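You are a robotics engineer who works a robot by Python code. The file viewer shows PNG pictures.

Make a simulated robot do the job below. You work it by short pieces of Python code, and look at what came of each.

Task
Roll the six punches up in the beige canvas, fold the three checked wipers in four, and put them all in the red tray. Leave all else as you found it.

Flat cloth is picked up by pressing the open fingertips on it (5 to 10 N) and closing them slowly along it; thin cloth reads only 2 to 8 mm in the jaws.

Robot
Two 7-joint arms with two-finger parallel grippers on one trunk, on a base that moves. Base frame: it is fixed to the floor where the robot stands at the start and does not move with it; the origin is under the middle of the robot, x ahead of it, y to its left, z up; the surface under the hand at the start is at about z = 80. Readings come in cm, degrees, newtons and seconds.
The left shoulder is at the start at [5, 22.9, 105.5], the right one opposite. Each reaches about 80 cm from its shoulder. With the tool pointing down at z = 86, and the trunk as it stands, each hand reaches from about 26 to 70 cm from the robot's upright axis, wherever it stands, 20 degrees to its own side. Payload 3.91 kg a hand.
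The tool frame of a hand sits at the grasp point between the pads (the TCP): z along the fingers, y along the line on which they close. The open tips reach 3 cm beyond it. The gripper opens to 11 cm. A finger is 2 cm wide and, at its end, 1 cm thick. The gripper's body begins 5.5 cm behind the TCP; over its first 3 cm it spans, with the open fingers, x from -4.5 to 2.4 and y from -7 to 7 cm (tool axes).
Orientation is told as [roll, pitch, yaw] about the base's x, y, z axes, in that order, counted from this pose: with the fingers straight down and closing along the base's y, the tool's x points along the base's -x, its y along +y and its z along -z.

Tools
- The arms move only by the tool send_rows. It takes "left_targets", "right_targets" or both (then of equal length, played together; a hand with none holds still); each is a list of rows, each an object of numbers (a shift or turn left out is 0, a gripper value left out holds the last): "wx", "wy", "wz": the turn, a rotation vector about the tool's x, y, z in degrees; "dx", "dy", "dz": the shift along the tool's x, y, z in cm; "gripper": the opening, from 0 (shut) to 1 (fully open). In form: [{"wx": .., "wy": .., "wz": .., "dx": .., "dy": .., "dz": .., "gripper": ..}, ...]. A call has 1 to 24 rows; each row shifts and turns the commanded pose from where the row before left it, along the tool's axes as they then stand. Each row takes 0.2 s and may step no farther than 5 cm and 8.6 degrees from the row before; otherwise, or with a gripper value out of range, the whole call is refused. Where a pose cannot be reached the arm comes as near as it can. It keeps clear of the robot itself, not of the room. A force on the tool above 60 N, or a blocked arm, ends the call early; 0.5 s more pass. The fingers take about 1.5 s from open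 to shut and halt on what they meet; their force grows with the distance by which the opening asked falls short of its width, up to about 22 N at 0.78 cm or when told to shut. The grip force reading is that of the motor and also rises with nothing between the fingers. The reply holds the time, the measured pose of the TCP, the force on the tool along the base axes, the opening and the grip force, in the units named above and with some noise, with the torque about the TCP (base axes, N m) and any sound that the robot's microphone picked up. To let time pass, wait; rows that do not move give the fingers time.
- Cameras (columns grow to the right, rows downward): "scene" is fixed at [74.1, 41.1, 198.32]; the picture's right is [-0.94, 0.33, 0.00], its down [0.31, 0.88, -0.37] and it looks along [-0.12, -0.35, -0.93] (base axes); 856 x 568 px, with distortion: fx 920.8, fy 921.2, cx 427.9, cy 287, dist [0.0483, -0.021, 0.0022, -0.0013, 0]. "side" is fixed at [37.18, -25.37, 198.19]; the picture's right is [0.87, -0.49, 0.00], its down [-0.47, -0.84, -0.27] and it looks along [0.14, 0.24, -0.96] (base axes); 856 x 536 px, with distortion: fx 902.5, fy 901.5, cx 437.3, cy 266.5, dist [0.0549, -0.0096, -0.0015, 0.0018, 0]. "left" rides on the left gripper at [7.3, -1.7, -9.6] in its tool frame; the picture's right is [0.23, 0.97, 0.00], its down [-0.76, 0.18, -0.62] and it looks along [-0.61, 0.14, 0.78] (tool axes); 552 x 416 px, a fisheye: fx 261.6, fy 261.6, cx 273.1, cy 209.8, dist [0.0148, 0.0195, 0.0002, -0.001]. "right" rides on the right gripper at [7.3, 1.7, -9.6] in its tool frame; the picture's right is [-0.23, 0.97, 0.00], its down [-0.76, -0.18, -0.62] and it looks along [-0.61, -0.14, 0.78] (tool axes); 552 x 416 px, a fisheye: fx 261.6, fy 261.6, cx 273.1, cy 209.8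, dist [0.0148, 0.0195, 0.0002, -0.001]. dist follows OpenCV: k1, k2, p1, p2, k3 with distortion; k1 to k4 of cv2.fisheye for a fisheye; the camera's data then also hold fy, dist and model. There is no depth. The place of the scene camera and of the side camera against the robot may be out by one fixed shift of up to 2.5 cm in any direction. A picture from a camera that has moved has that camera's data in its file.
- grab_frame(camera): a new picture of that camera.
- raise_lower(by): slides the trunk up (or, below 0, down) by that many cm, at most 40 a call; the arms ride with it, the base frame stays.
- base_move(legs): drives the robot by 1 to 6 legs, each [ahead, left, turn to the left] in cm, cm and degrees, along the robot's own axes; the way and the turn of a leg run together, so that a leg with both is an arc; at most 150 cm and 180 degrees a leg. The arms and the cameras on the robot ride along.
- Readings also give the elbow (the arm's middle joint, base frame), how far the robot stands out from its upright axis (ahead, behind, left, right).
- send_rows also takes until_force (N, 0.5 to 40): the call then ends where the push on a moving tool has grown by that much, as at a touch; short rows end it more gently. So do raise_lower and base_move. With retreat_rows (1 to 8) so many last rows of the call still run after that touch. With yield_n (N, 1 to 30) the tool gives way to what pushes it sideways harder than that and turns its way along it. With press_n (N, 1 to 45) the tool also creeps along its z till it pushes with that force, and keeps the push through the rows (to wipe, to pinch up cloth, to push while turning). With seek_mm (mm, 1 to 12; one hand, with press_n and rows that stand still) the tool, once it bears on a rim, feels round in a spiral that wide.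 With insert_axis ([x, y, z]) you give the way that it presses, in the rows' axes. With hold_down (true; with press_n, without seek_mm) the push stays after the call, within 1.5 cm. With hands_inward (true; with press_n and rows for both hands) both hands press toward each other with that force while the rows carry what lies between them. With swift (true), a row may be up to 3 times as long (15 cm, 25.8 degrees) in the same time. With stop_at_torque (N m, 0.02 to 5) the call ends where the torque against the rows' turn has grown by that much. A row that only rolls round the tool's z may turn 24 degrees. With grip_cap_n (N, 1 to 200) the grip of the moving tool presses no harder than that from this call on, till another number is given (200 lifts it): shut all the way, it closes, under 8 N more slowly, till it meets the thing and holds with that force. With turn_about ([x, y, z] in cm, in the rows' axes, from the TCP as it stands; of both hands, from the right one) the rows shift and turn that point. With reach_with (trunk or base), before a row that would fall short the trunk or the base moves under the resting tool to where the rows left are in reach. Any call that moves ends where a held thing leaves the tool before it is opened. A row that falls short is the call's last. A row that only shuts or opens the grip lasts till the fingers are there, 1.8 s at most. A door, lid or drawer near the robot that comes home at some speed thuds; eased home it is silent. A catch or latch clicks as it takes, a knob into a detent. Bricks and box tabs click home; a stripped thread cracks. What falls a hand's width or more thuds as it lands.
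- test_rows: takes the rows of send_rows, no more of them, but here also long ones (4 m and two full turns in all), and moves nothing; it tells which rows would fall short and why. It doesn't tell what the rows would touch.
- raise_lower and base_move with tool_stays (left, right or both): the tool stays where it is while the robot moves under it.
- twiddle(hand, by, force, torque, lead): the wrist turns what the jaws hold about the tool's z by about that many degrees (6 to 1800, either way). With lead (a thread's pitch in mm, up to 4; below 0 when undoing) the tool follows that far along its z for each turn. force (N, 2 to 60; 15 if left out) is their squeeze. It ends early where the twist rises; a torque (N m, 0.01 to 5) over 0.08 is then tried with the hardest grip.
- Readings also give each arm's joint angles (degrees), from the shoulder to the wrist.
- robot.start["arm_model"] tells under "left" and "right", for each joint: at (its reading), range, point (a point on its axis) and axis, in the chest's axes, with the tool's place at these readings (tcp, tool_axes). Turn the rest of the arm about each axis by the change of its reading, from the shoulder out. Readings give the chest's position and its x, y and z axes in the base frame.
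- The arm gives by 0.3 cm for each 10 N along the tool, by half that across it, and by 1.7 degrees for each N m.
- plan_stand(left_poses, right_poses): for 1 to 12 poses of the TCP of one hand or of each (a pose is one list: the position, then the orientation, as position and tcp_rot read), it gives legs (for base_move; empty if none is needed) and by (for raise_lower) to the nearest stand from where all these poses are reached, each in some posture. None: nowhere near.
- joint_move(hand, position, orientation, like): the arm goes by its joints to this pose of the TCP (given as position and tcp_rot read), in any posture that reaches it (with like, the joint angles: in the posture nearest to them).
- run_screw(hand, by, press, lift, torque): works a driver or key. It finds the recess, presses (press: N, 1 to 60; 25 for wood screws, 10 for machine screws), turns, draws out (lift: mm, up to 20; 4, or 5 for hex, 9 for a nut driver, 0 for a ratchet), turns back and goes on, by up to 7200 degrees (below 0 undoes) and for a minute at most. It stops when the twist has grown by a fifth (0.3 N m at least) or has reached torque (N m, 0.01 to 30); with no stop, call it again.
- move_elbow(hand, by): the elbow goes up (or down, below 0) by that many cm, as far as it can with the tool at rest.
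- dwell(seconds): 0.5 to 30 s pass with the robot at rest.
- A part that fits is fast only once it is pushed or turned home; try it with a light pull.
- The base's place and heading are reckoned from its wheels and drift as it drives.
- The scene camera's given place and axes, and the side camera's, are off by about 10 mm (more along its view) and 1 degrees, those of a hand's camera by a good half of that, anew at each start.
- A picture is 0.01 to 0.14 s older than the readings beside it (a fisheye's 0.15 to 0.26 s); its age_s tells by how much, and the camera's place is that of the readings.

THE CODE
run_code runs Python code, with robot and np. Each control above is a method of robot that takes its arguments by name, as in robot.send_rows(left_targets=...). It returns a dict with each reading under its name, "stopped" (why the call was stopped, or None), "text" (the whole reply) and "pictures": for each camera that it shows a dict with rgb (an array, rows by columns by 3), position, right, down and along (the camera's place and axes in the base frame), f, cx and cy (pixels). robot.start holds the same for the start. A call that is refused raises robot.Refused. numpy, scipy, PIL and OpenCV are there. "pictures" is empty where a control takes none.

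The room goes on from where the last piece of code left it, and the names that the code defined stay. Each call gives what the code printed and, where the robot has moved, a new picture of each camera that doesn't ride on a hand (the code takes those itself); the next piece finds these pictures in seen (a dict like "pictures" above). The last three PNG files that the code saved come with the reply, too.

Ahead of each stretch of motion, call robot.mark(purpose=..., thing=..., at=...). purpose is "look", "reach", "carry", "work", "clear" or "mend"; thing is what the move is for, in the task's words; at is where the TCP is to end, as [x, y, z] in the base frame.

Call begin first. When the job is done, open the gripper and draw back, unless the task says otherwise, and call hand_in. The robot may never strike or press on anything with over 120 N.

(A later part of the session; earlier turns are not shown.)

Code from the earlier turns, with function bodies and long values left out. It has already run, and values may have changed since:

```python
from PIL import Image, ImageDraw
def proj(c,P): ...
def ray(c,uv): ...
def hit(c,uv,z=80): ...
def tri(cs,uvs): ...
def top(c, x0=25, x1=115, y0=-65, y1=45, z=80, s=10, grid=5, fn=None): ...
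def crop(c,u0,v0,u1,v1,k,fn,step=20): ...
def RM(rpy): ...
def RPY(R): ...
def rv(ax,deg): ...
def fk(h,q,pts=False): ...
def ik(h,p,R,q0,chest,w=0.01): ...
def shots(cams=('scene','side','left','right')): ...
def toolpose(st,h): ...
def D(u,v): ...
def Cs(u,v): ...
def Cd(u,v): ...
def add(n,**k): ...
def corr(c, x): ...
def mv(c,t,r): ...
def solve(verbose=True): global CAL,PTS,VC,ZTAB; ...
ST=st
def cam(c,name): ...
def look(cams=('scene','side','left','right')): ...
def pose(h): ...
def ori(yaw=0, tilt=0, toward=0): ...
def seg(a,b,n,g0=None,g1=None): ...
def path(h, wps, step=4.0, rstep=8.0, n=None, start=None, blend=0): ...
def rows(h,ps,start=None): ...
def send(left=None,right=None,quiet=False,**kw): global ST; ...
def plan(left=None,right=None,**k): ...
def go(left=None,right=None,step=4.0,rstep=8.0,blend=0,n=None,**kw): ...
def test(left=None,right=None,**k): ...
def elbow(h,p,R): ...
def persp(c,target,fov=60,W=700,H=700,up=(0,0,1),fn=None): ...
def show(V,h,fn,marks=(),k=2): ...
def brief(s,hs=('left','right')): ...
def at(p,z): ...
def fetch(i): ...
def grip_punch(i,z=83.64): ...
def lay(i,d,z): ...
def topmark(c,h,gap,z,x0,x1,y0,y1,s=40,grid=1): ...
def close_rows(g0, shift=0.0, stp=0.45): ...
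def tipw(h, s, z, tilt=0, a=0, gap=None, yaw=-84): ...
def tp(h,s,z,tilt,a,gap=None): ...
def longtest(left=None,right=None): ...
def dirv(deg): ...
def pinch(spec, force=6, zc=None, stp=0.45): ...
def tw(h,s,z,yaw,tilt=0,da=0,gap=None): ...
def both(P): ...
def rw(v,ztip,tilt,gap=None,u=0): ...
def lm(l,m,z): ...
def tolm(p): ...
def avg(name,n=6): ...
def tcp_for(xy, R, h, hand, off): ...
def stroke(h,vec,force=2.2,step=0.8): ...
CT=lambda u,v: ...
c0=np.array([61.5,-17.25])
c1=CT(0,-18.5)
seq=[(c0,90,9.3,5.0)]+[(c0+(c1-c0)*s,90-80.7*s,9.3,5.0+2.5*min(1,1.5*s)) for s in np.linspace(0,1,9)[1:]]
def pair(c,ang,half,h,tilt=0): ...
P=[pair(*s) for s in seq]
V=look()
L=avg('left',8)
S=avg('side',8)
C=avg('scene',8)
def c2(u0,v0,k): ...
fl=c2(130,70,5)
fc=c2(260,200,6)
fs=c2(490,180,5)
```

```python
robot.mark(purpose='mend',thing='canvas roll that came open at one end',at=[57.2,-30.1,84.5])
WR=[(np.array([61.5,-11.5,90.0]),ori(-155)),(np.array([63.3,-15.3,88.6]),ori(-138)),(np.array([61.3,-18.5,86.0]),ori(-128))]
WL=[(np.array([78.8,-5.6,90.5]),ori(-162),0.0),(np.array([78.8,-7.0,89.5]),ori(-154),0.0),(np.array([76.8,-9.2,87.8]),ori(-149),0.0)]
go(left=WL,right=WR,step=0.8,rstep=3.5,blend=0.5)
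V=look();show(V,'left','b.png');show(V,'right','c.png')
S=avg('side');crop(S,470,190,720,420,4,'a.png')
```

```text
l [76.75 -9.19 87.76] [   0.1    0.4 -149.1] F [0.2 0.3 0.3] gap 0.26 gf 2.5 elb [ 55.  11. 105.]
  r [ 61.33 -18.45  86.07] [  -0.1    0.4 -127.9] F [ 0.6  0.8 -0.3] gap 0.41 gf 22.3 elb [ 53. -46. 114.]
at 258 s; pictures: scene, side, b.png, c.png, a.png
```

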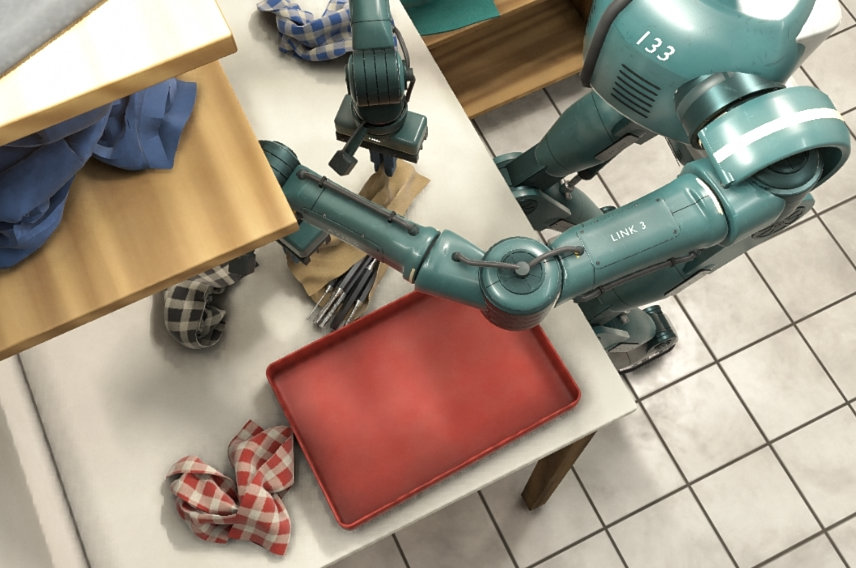

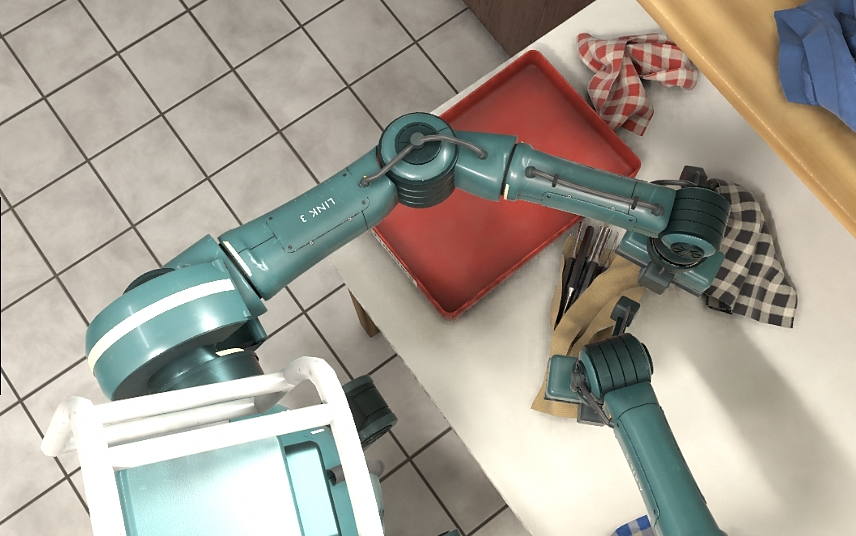

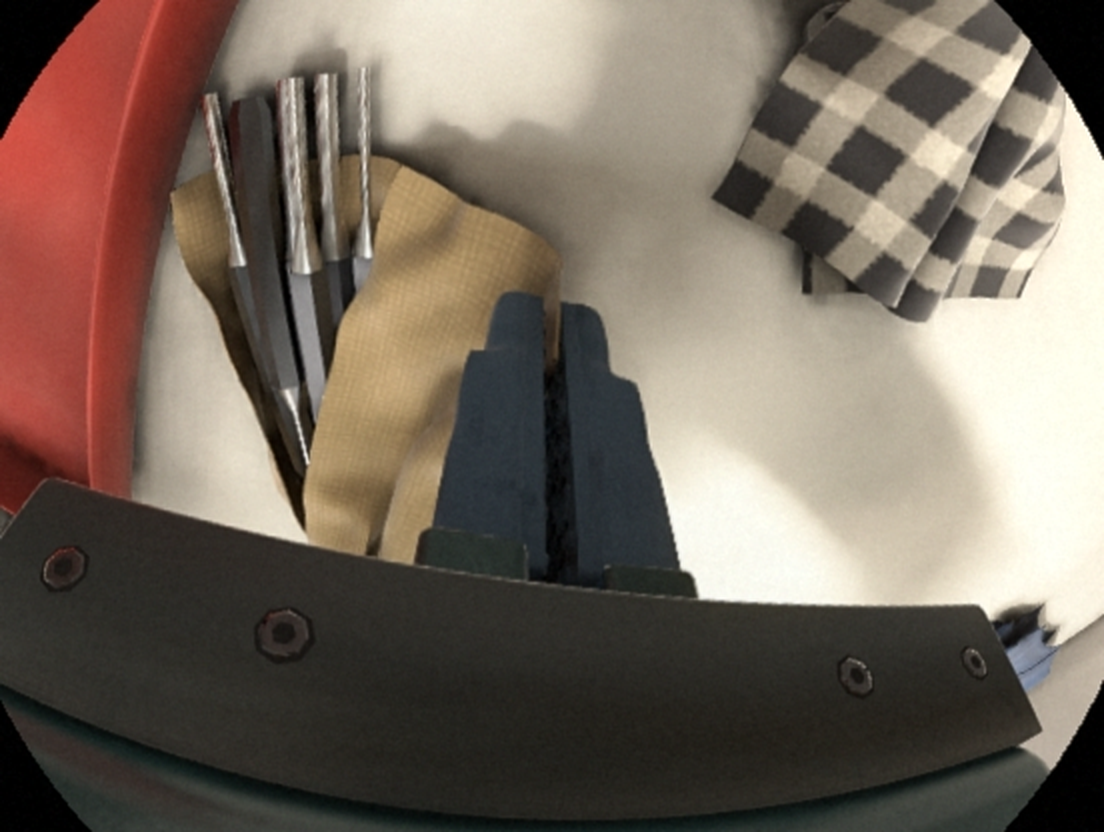

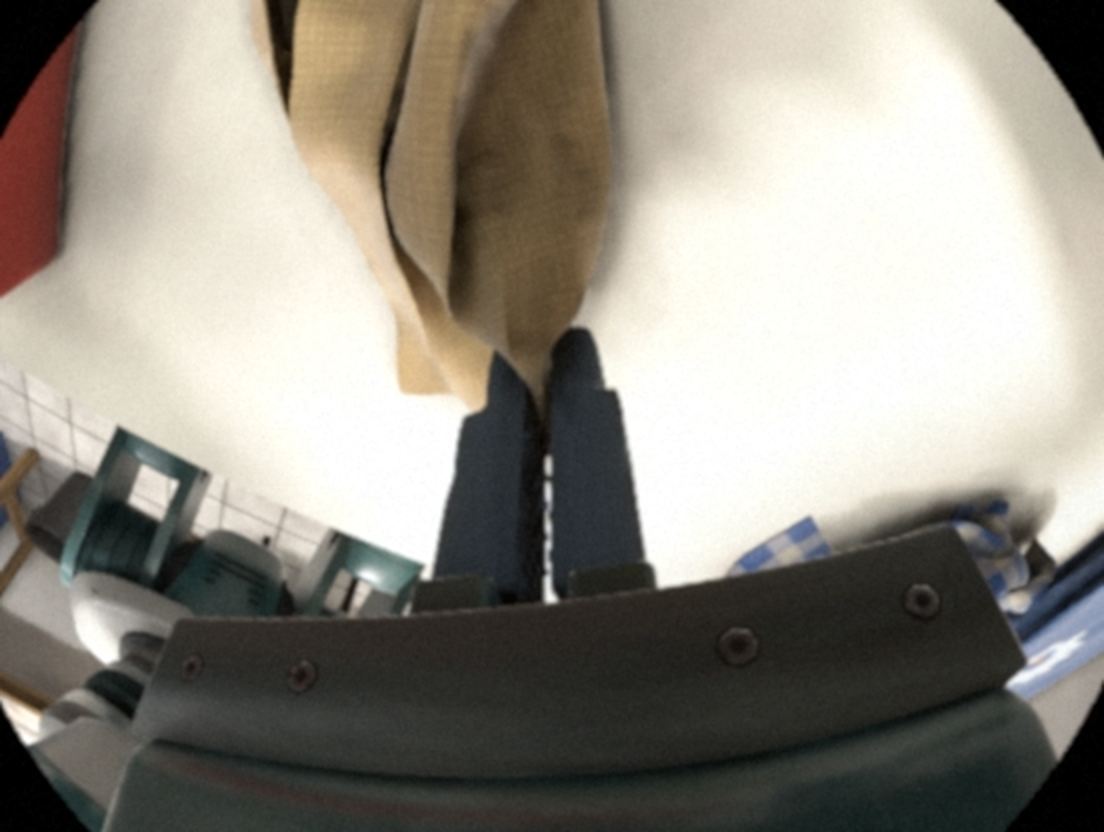

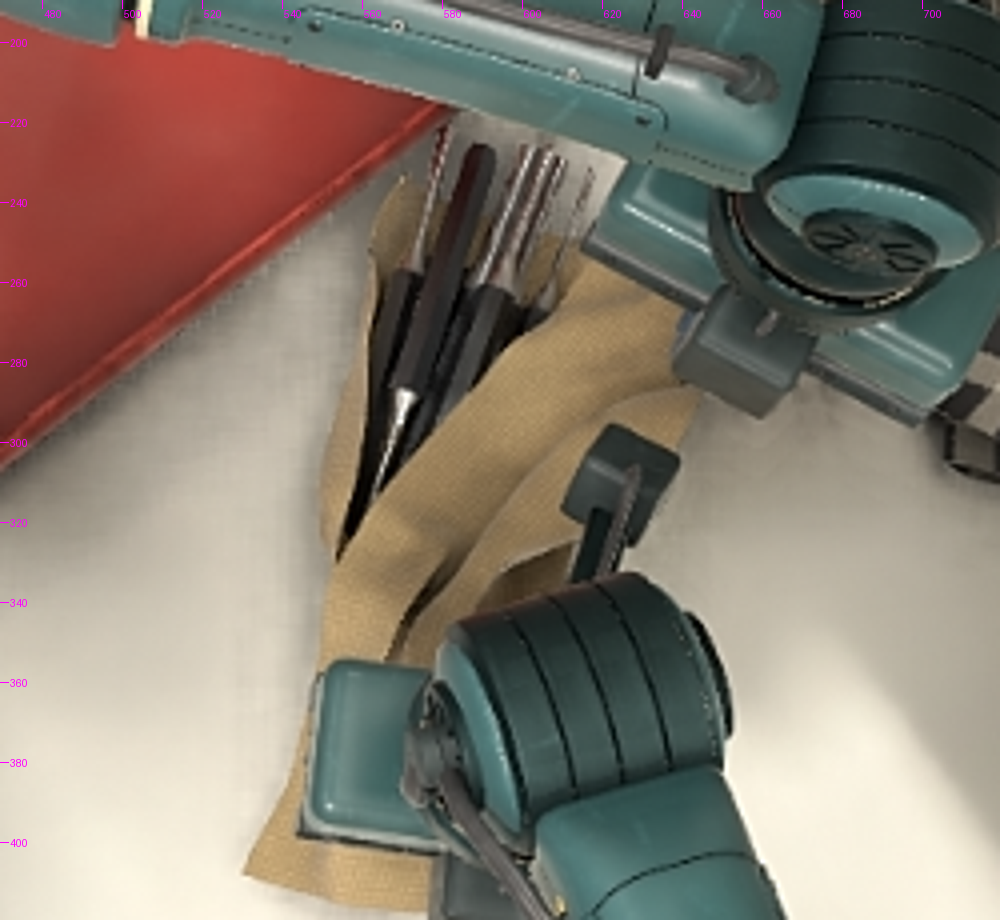

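```python
WR=[(np.array([54.5,-20.0,84.6]),ori(-138)),(np.array([52.5,-24.0,84.3]),ori(-128)),(np.array([54.0,-28.3,84.3]),ori(-112))]
WL=[(np.array([71.0,-11.8,87.3]),ori(-151)),(np.array([69.0,-14.6,86.8]),ori(-148)),(np.array([69.2,-16.6,86.3]),ori(-141))]
go(left=WL,right=WR,step=0.9,rstep=3.5,blend=0.5)
V=look();show(V,'left','b.png');show(V,'right','c.png')
a=top(V['side'],44,84,-38,4,z=80.3,s=17,grid=2);b=top(V['scene'],44,84,-38,4,z=80.3,s=17,grid=2)
Image.fromarray(np.hstack([a,b])).save('a.png')
```

```text
l [ 69.14 -16.65  86.3 ] [  -0.1   -0.1 -141.2] F [-0.4  0.   0. ] gap 0.26 gf 2.9 elb [ 55.  10. 104.]
  r [ 53.97 -28.34  84.31] [   0.2   -0.2 -111.9] F [ 1.   1.  -0.1] gap 0.41 gf 22.1 elb [ 48. -56. 114.]
at 262 s; pictures: scene, side, b.png, c.png, a.png
```

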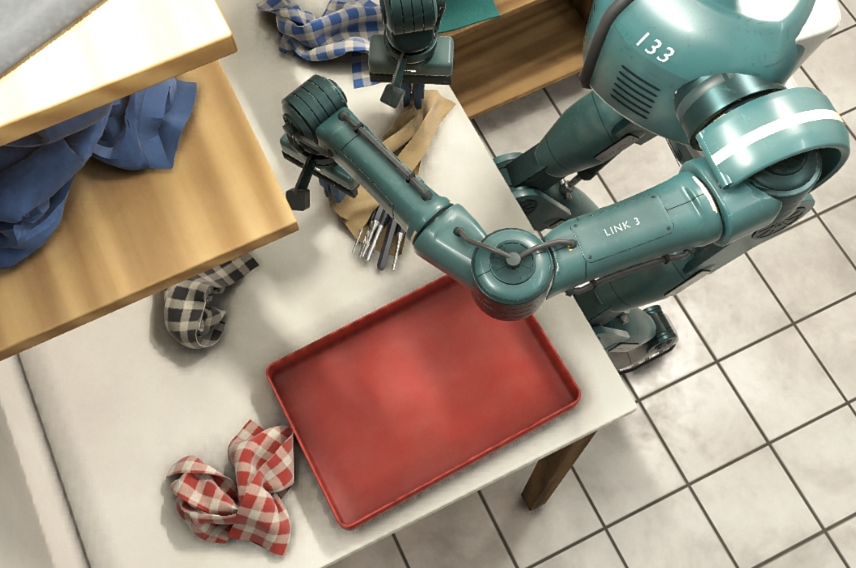

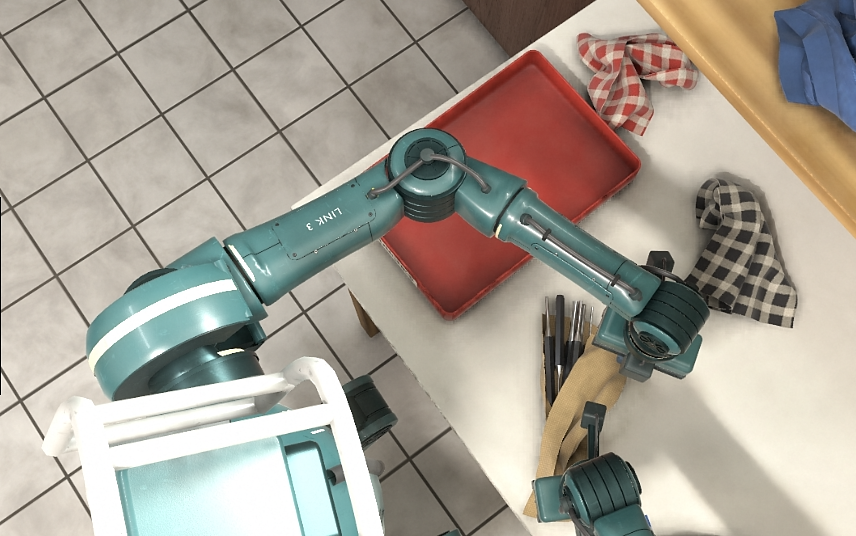

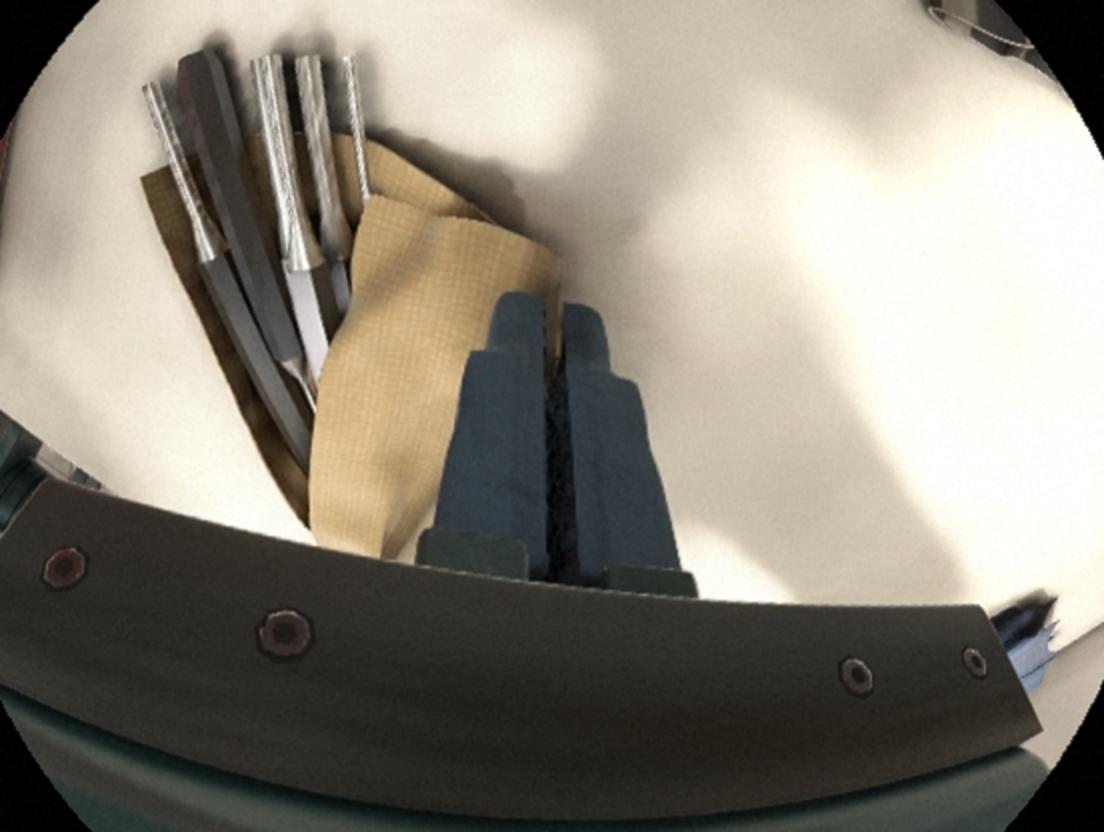

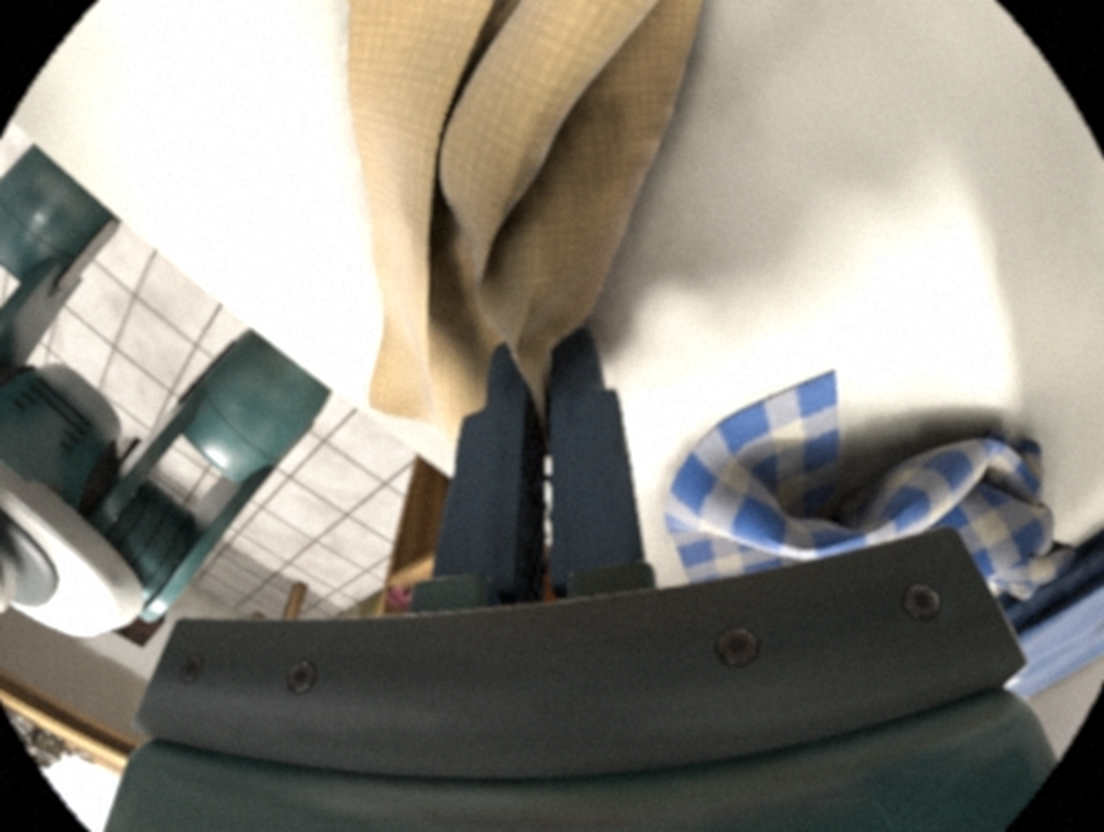

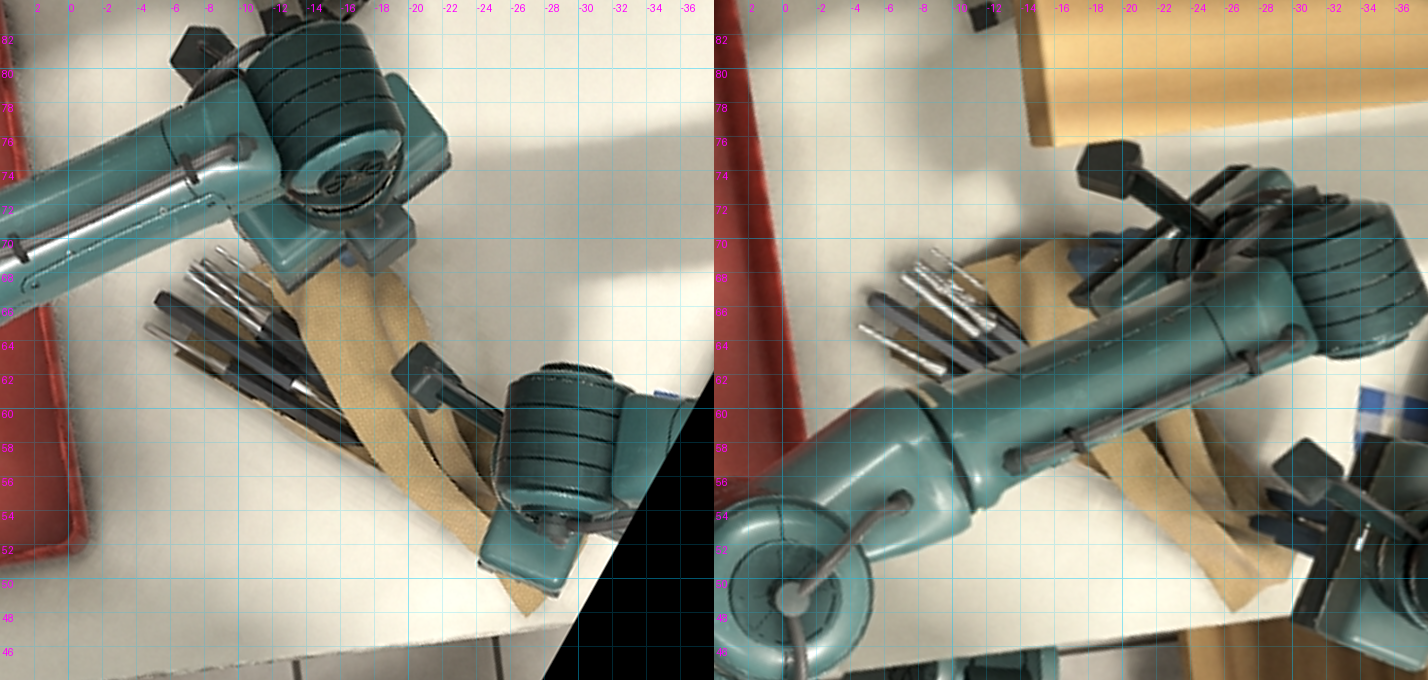

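```python
robot.mark(purpose='mend',thing='loose corner of the canvas',at=[51,-27,82.95])
q,Q=pose('right')
go(right=[(q+[0.3,0.2,-0.6],Q,3.0)],n=3,quiet=True)
q,Q=pose('right')
go(right=[(q+[0,0,4.0],Q,3.6),(np.array([51.5,-27.3,87.5]),ori(-172),3.6)],step=2,blend=0.5)
V=look();show(V,'right','c.png')
a=topmark(V['right'],'right',3.6,79.8,43,67,-38,-14,s=30,grid=2)
b=top(V['scene'],43,67,-38,-14,z=79.8,s=30,grid=2)
Image.fromarray(np.hstack([a,b])).save('a.png')
```

```text
r [ 51.4  -27.25  87.49] [   0.    -0.3 -172. ] F [0.1 0.  0.2] gap 3.63 gf 0.0 elb [ 47. -55. 118.]
at 265 s; pictures: scene, side, c.png, a.png
```

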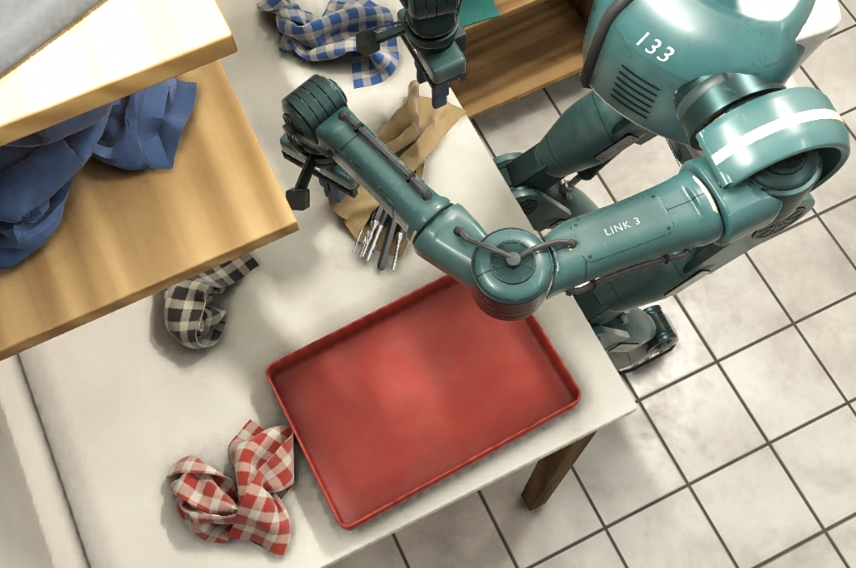

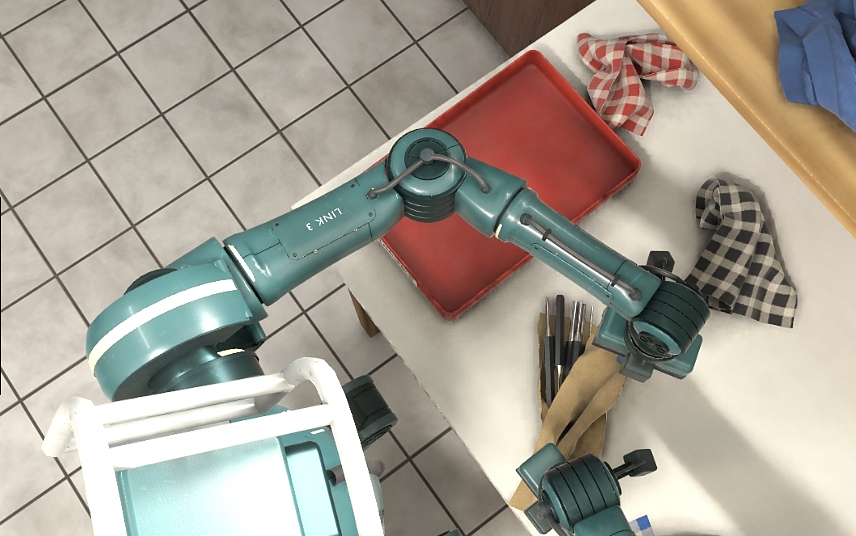

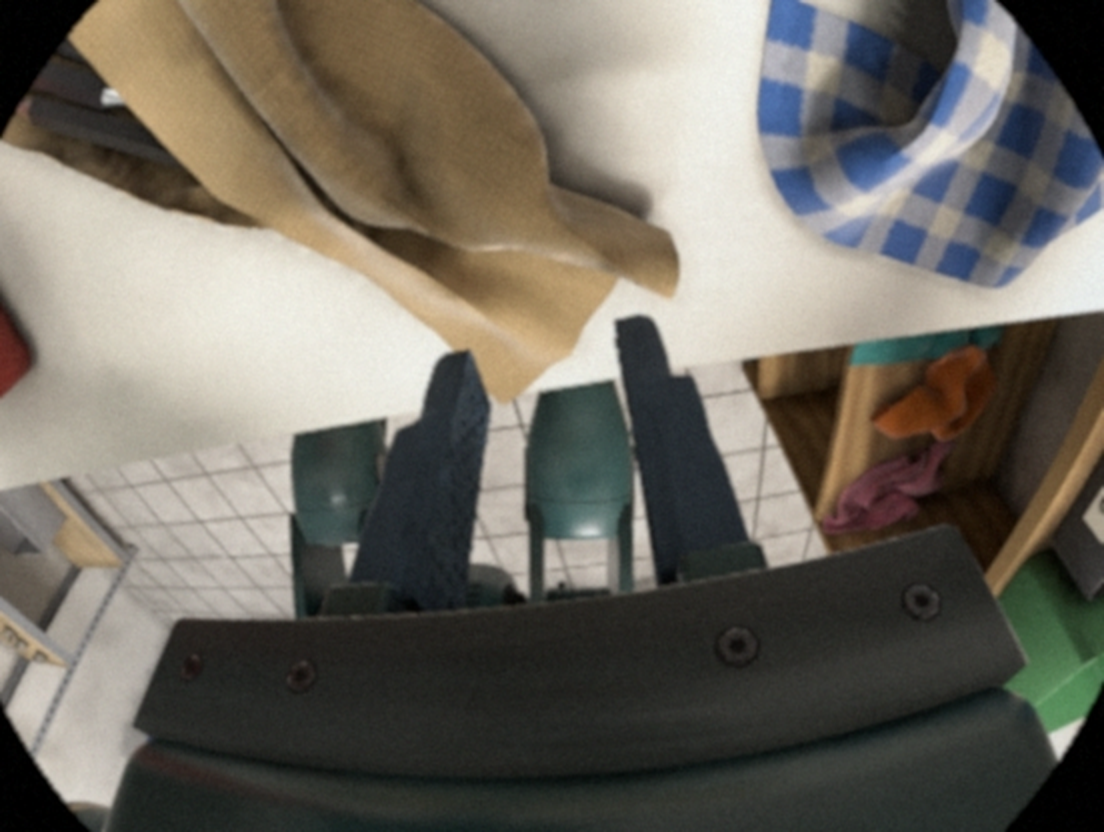

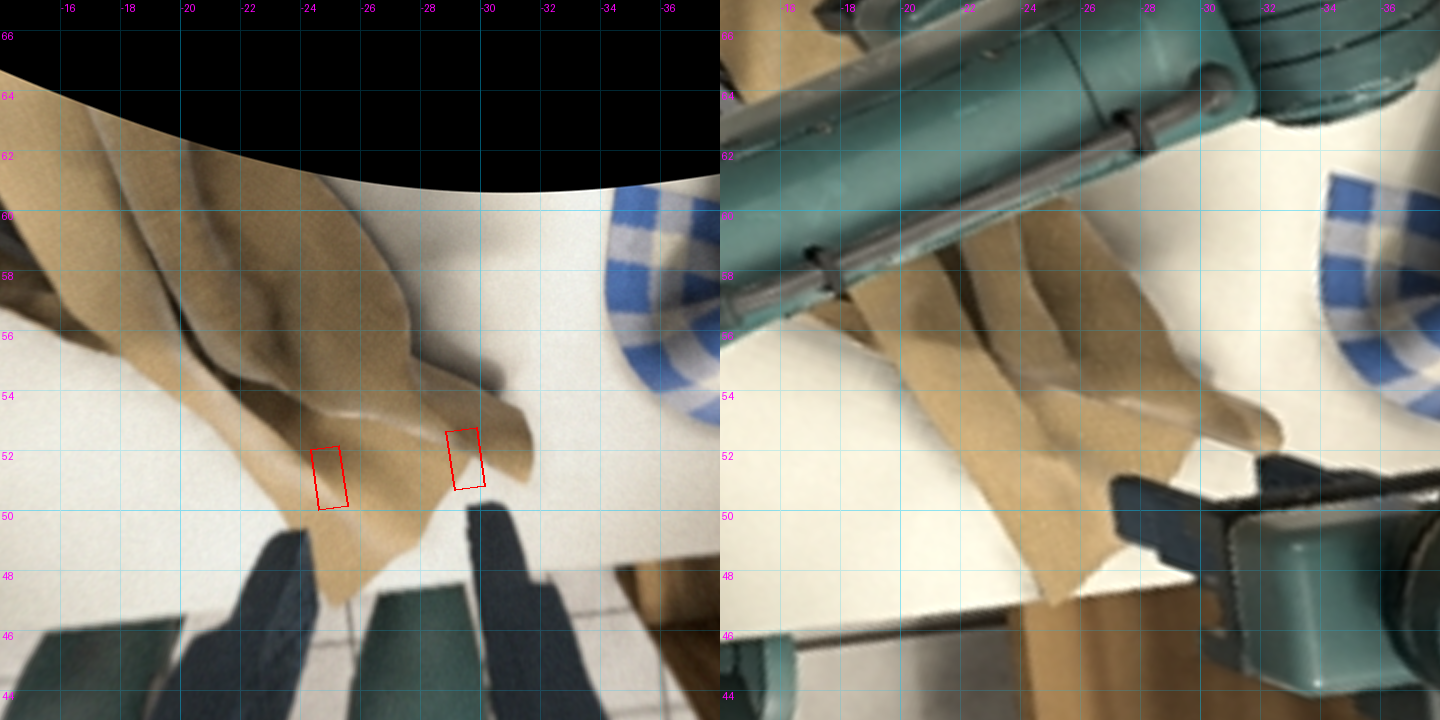

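```python
PR=np.array([50.25,-25.7]);RR=ori(-185)
go(right=[(at(PR,84.4),RR,3.5)],step=1.5,quiet=True)
pinch({'right':(PR,RR,3.5,np.array([0,0,0.]))},force=6.5)
V=look(['right']);show(V,'right','c.png')
```

```text
r [ 50.23 -25.67  82.99] [ -0.1   0.2 175.2] F [ 0.3 -0.1  5.9] gap 3.44 gf 0.0 elb [ 49. -52. 116.]
  r [ 50.27 -25.64  82.99] [ -0.2   0.2 174.9] F [0.6 1.2 5.3] gap 0.22 gf 18.5 elb [ 49. -52. 116.]
at 272 s; pictures: scene, side, c.png
```

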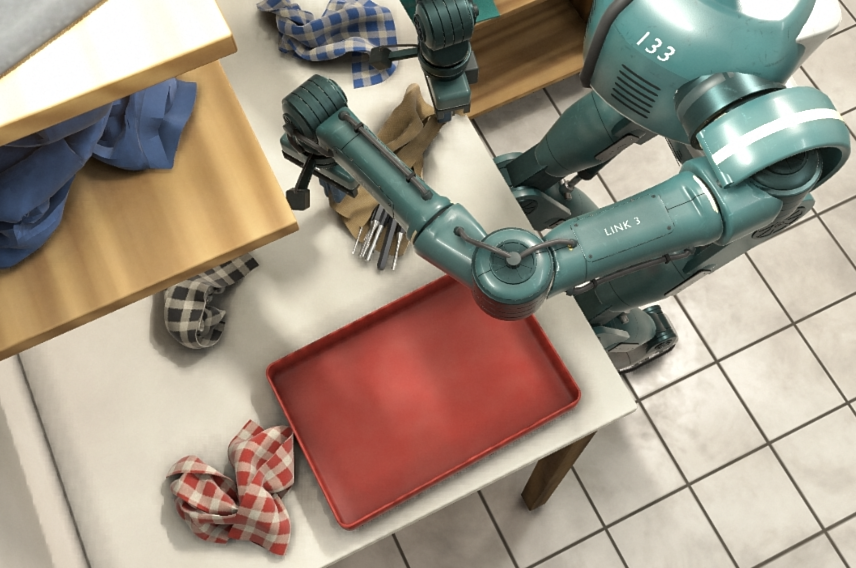

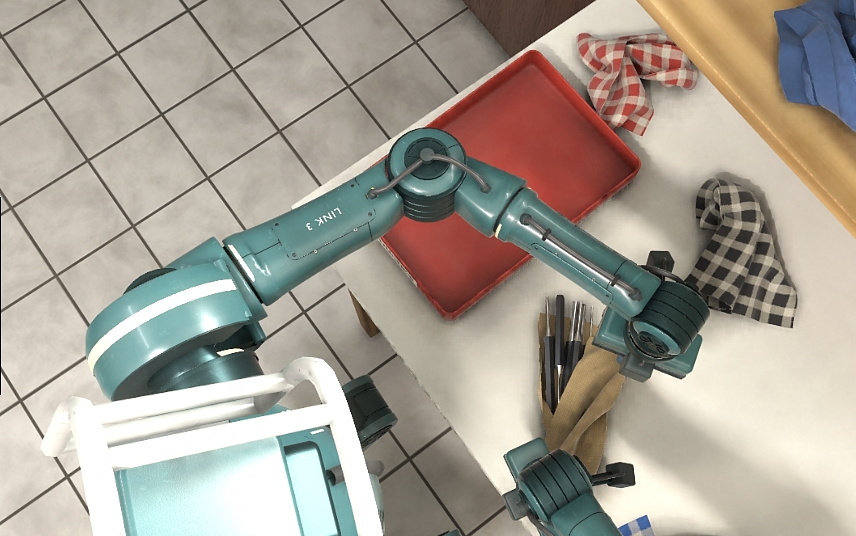

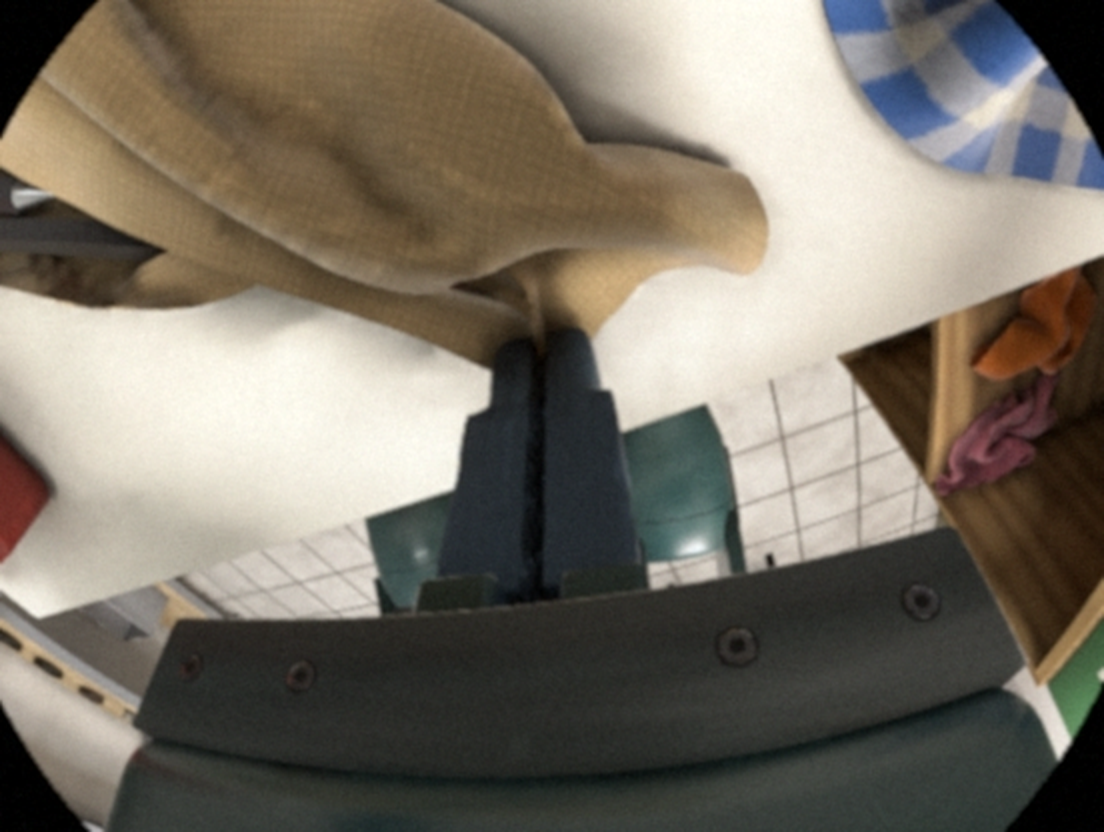

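```python
robot.mark(purpose='mend',thing='canvas, opened out again',at=[79,-37,84])
WR=[(np.array([53.5,-26.3,82.9+8]),ori(-165)),(np.array([59.5,-28,82.9+15.5]),ori(-130)),(np.array([65,-30,82.9+17.5]),ori(-102))]
WL=[(np.array([70.5,-15.3,83.3+5.3]),ori(-138)),(np.array([71.5,-14.2,83.3+6.6]),ori(-132)),(np.array([72.5,-13.7,83.3+6.8]),ori(-122))]
test(left=WL,right=WR,step=1.8,rstep=7,blend=0.5)
go(left=WL,right=WR,step=1.8,rstep=7,blend=0.5)
V=look();show(V,'left','b.png');show(V,'right','c.png')
S=avg('side');crop(S,490,270,740,530,4,'a.png')
```

```text
15 every row is in reach
  l [ 72.42 -13.75  90.02] [   0.    -0.2 -122. ] F [-0.6  0.  -0.4] gap 0.26 gf 3.1 elb [ 55.  11. 106.]
  r [ 64.99 -29.93 100.09] [   0.1   -0.3 -102. ] F [ 0.1  0.6 -0.5] gap 0.22 gf 18.0 elb [ 48. -54. 118.]
at 276 s; pictures: scene, side, b.png, c.png, a.png
```

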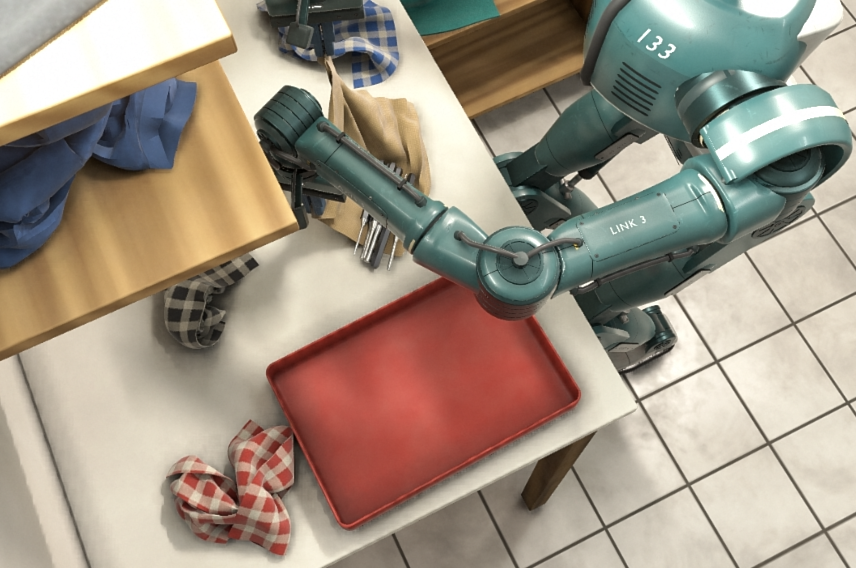

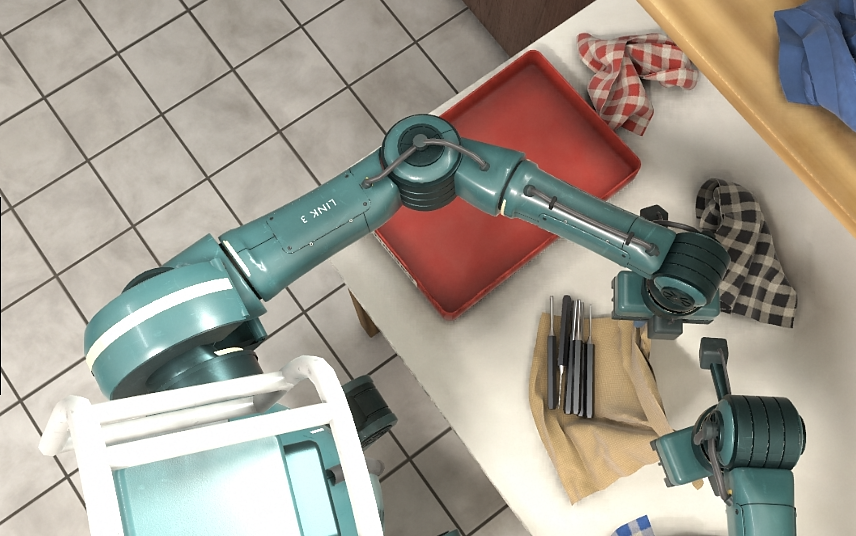

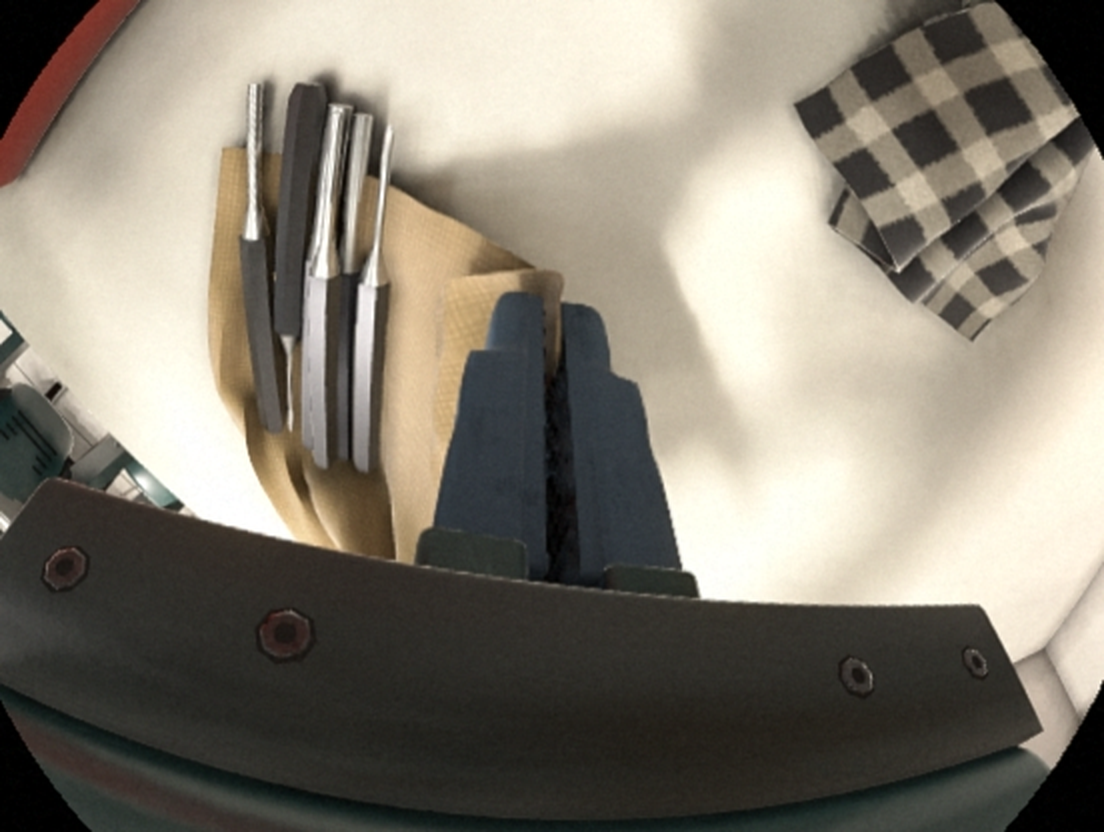

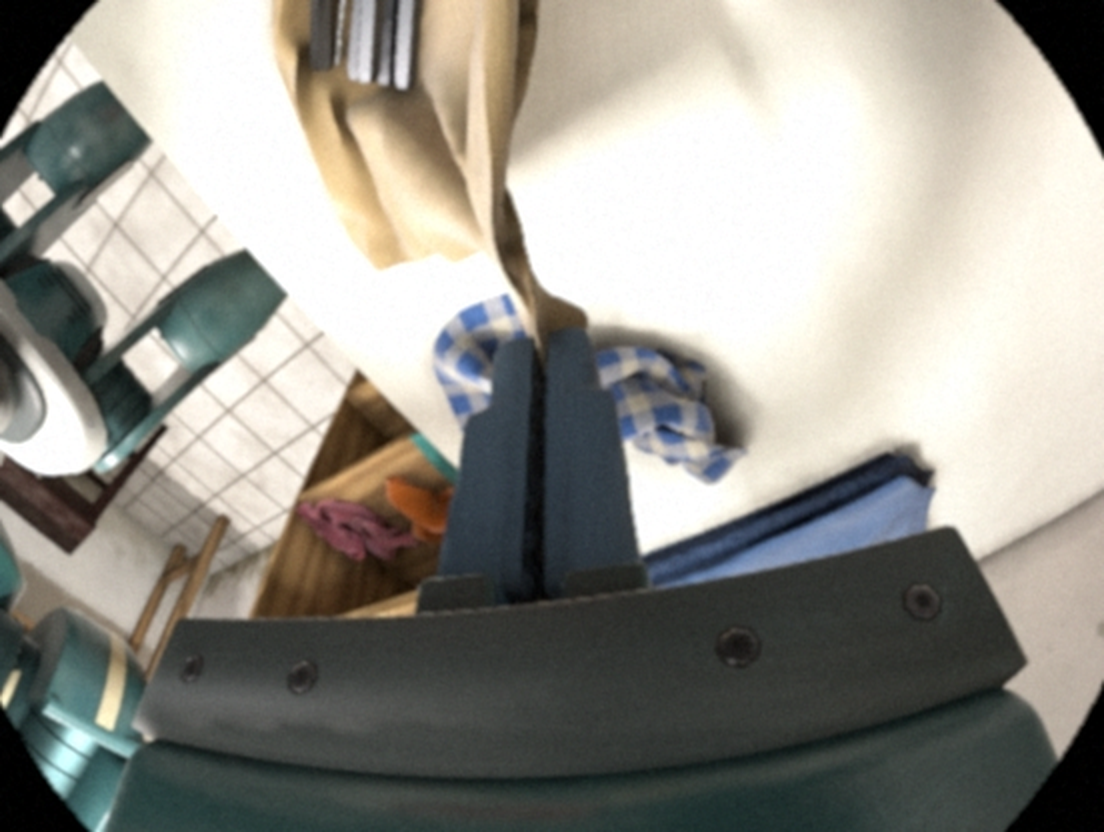

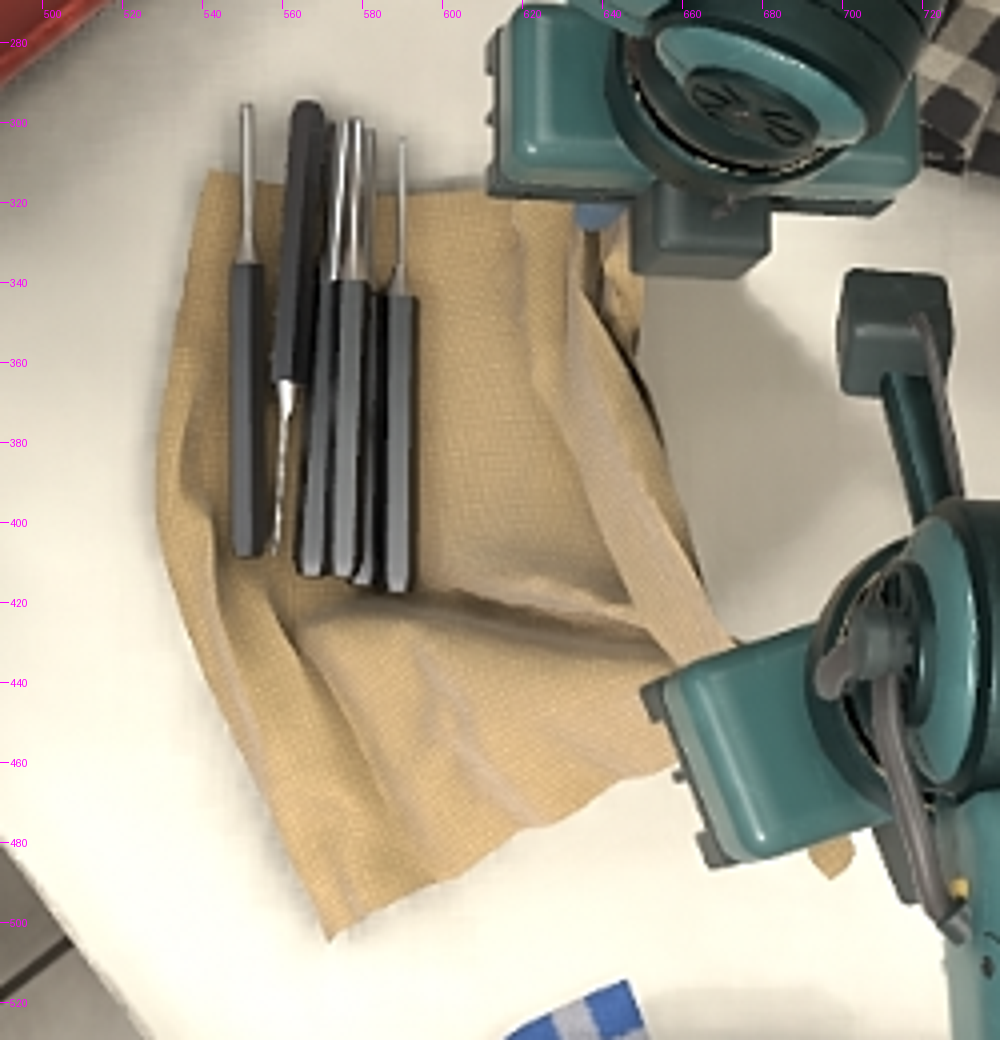

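```python
WR=[(np.array([71.5,-33.5,82.9+11.5]),ori(-88)),(np.array([76.0,-36.3,82.9+4.5]),ori(-74)),(np.array([77.5,-37.0,82.9+0.7]),ori(-70))]
WL=[(np.array([74.0,-14.6,83.3+5.0]),ori(-118)),(np.array([75.4,-15.6,83.3+2.6]),ori(-114)),(np.array([75.9,-16.0,83.3+0.9]),ori(-112))]
go(left=WL,right=WR,step=1.8,rstep=7,blend=0.5)
V=look();show(V,'left','b.png');show(V,'right','c.png')
a=top(V['side'],46,88,-44,2,z=80,s=22,grid=2);Image.fromarray(a).save('a.png')
```

```text
l [ 75.94 -15.92  84.25] [   0.     0.2 -111.7] F [-0.8 -0.3  0. ] gap 0.3 gf 3.5 elb [ 55.   5. 104.]
  r [ 77.47 -36.97  83.56] [ -0.3   0.  -70. ] F [-0.1  1.2  0.1] gap 0.22 gf 18.5 elb [ 52. -52. 108.]
at 279 s; pictures: scene, side, b.png, c.png, a.png
```

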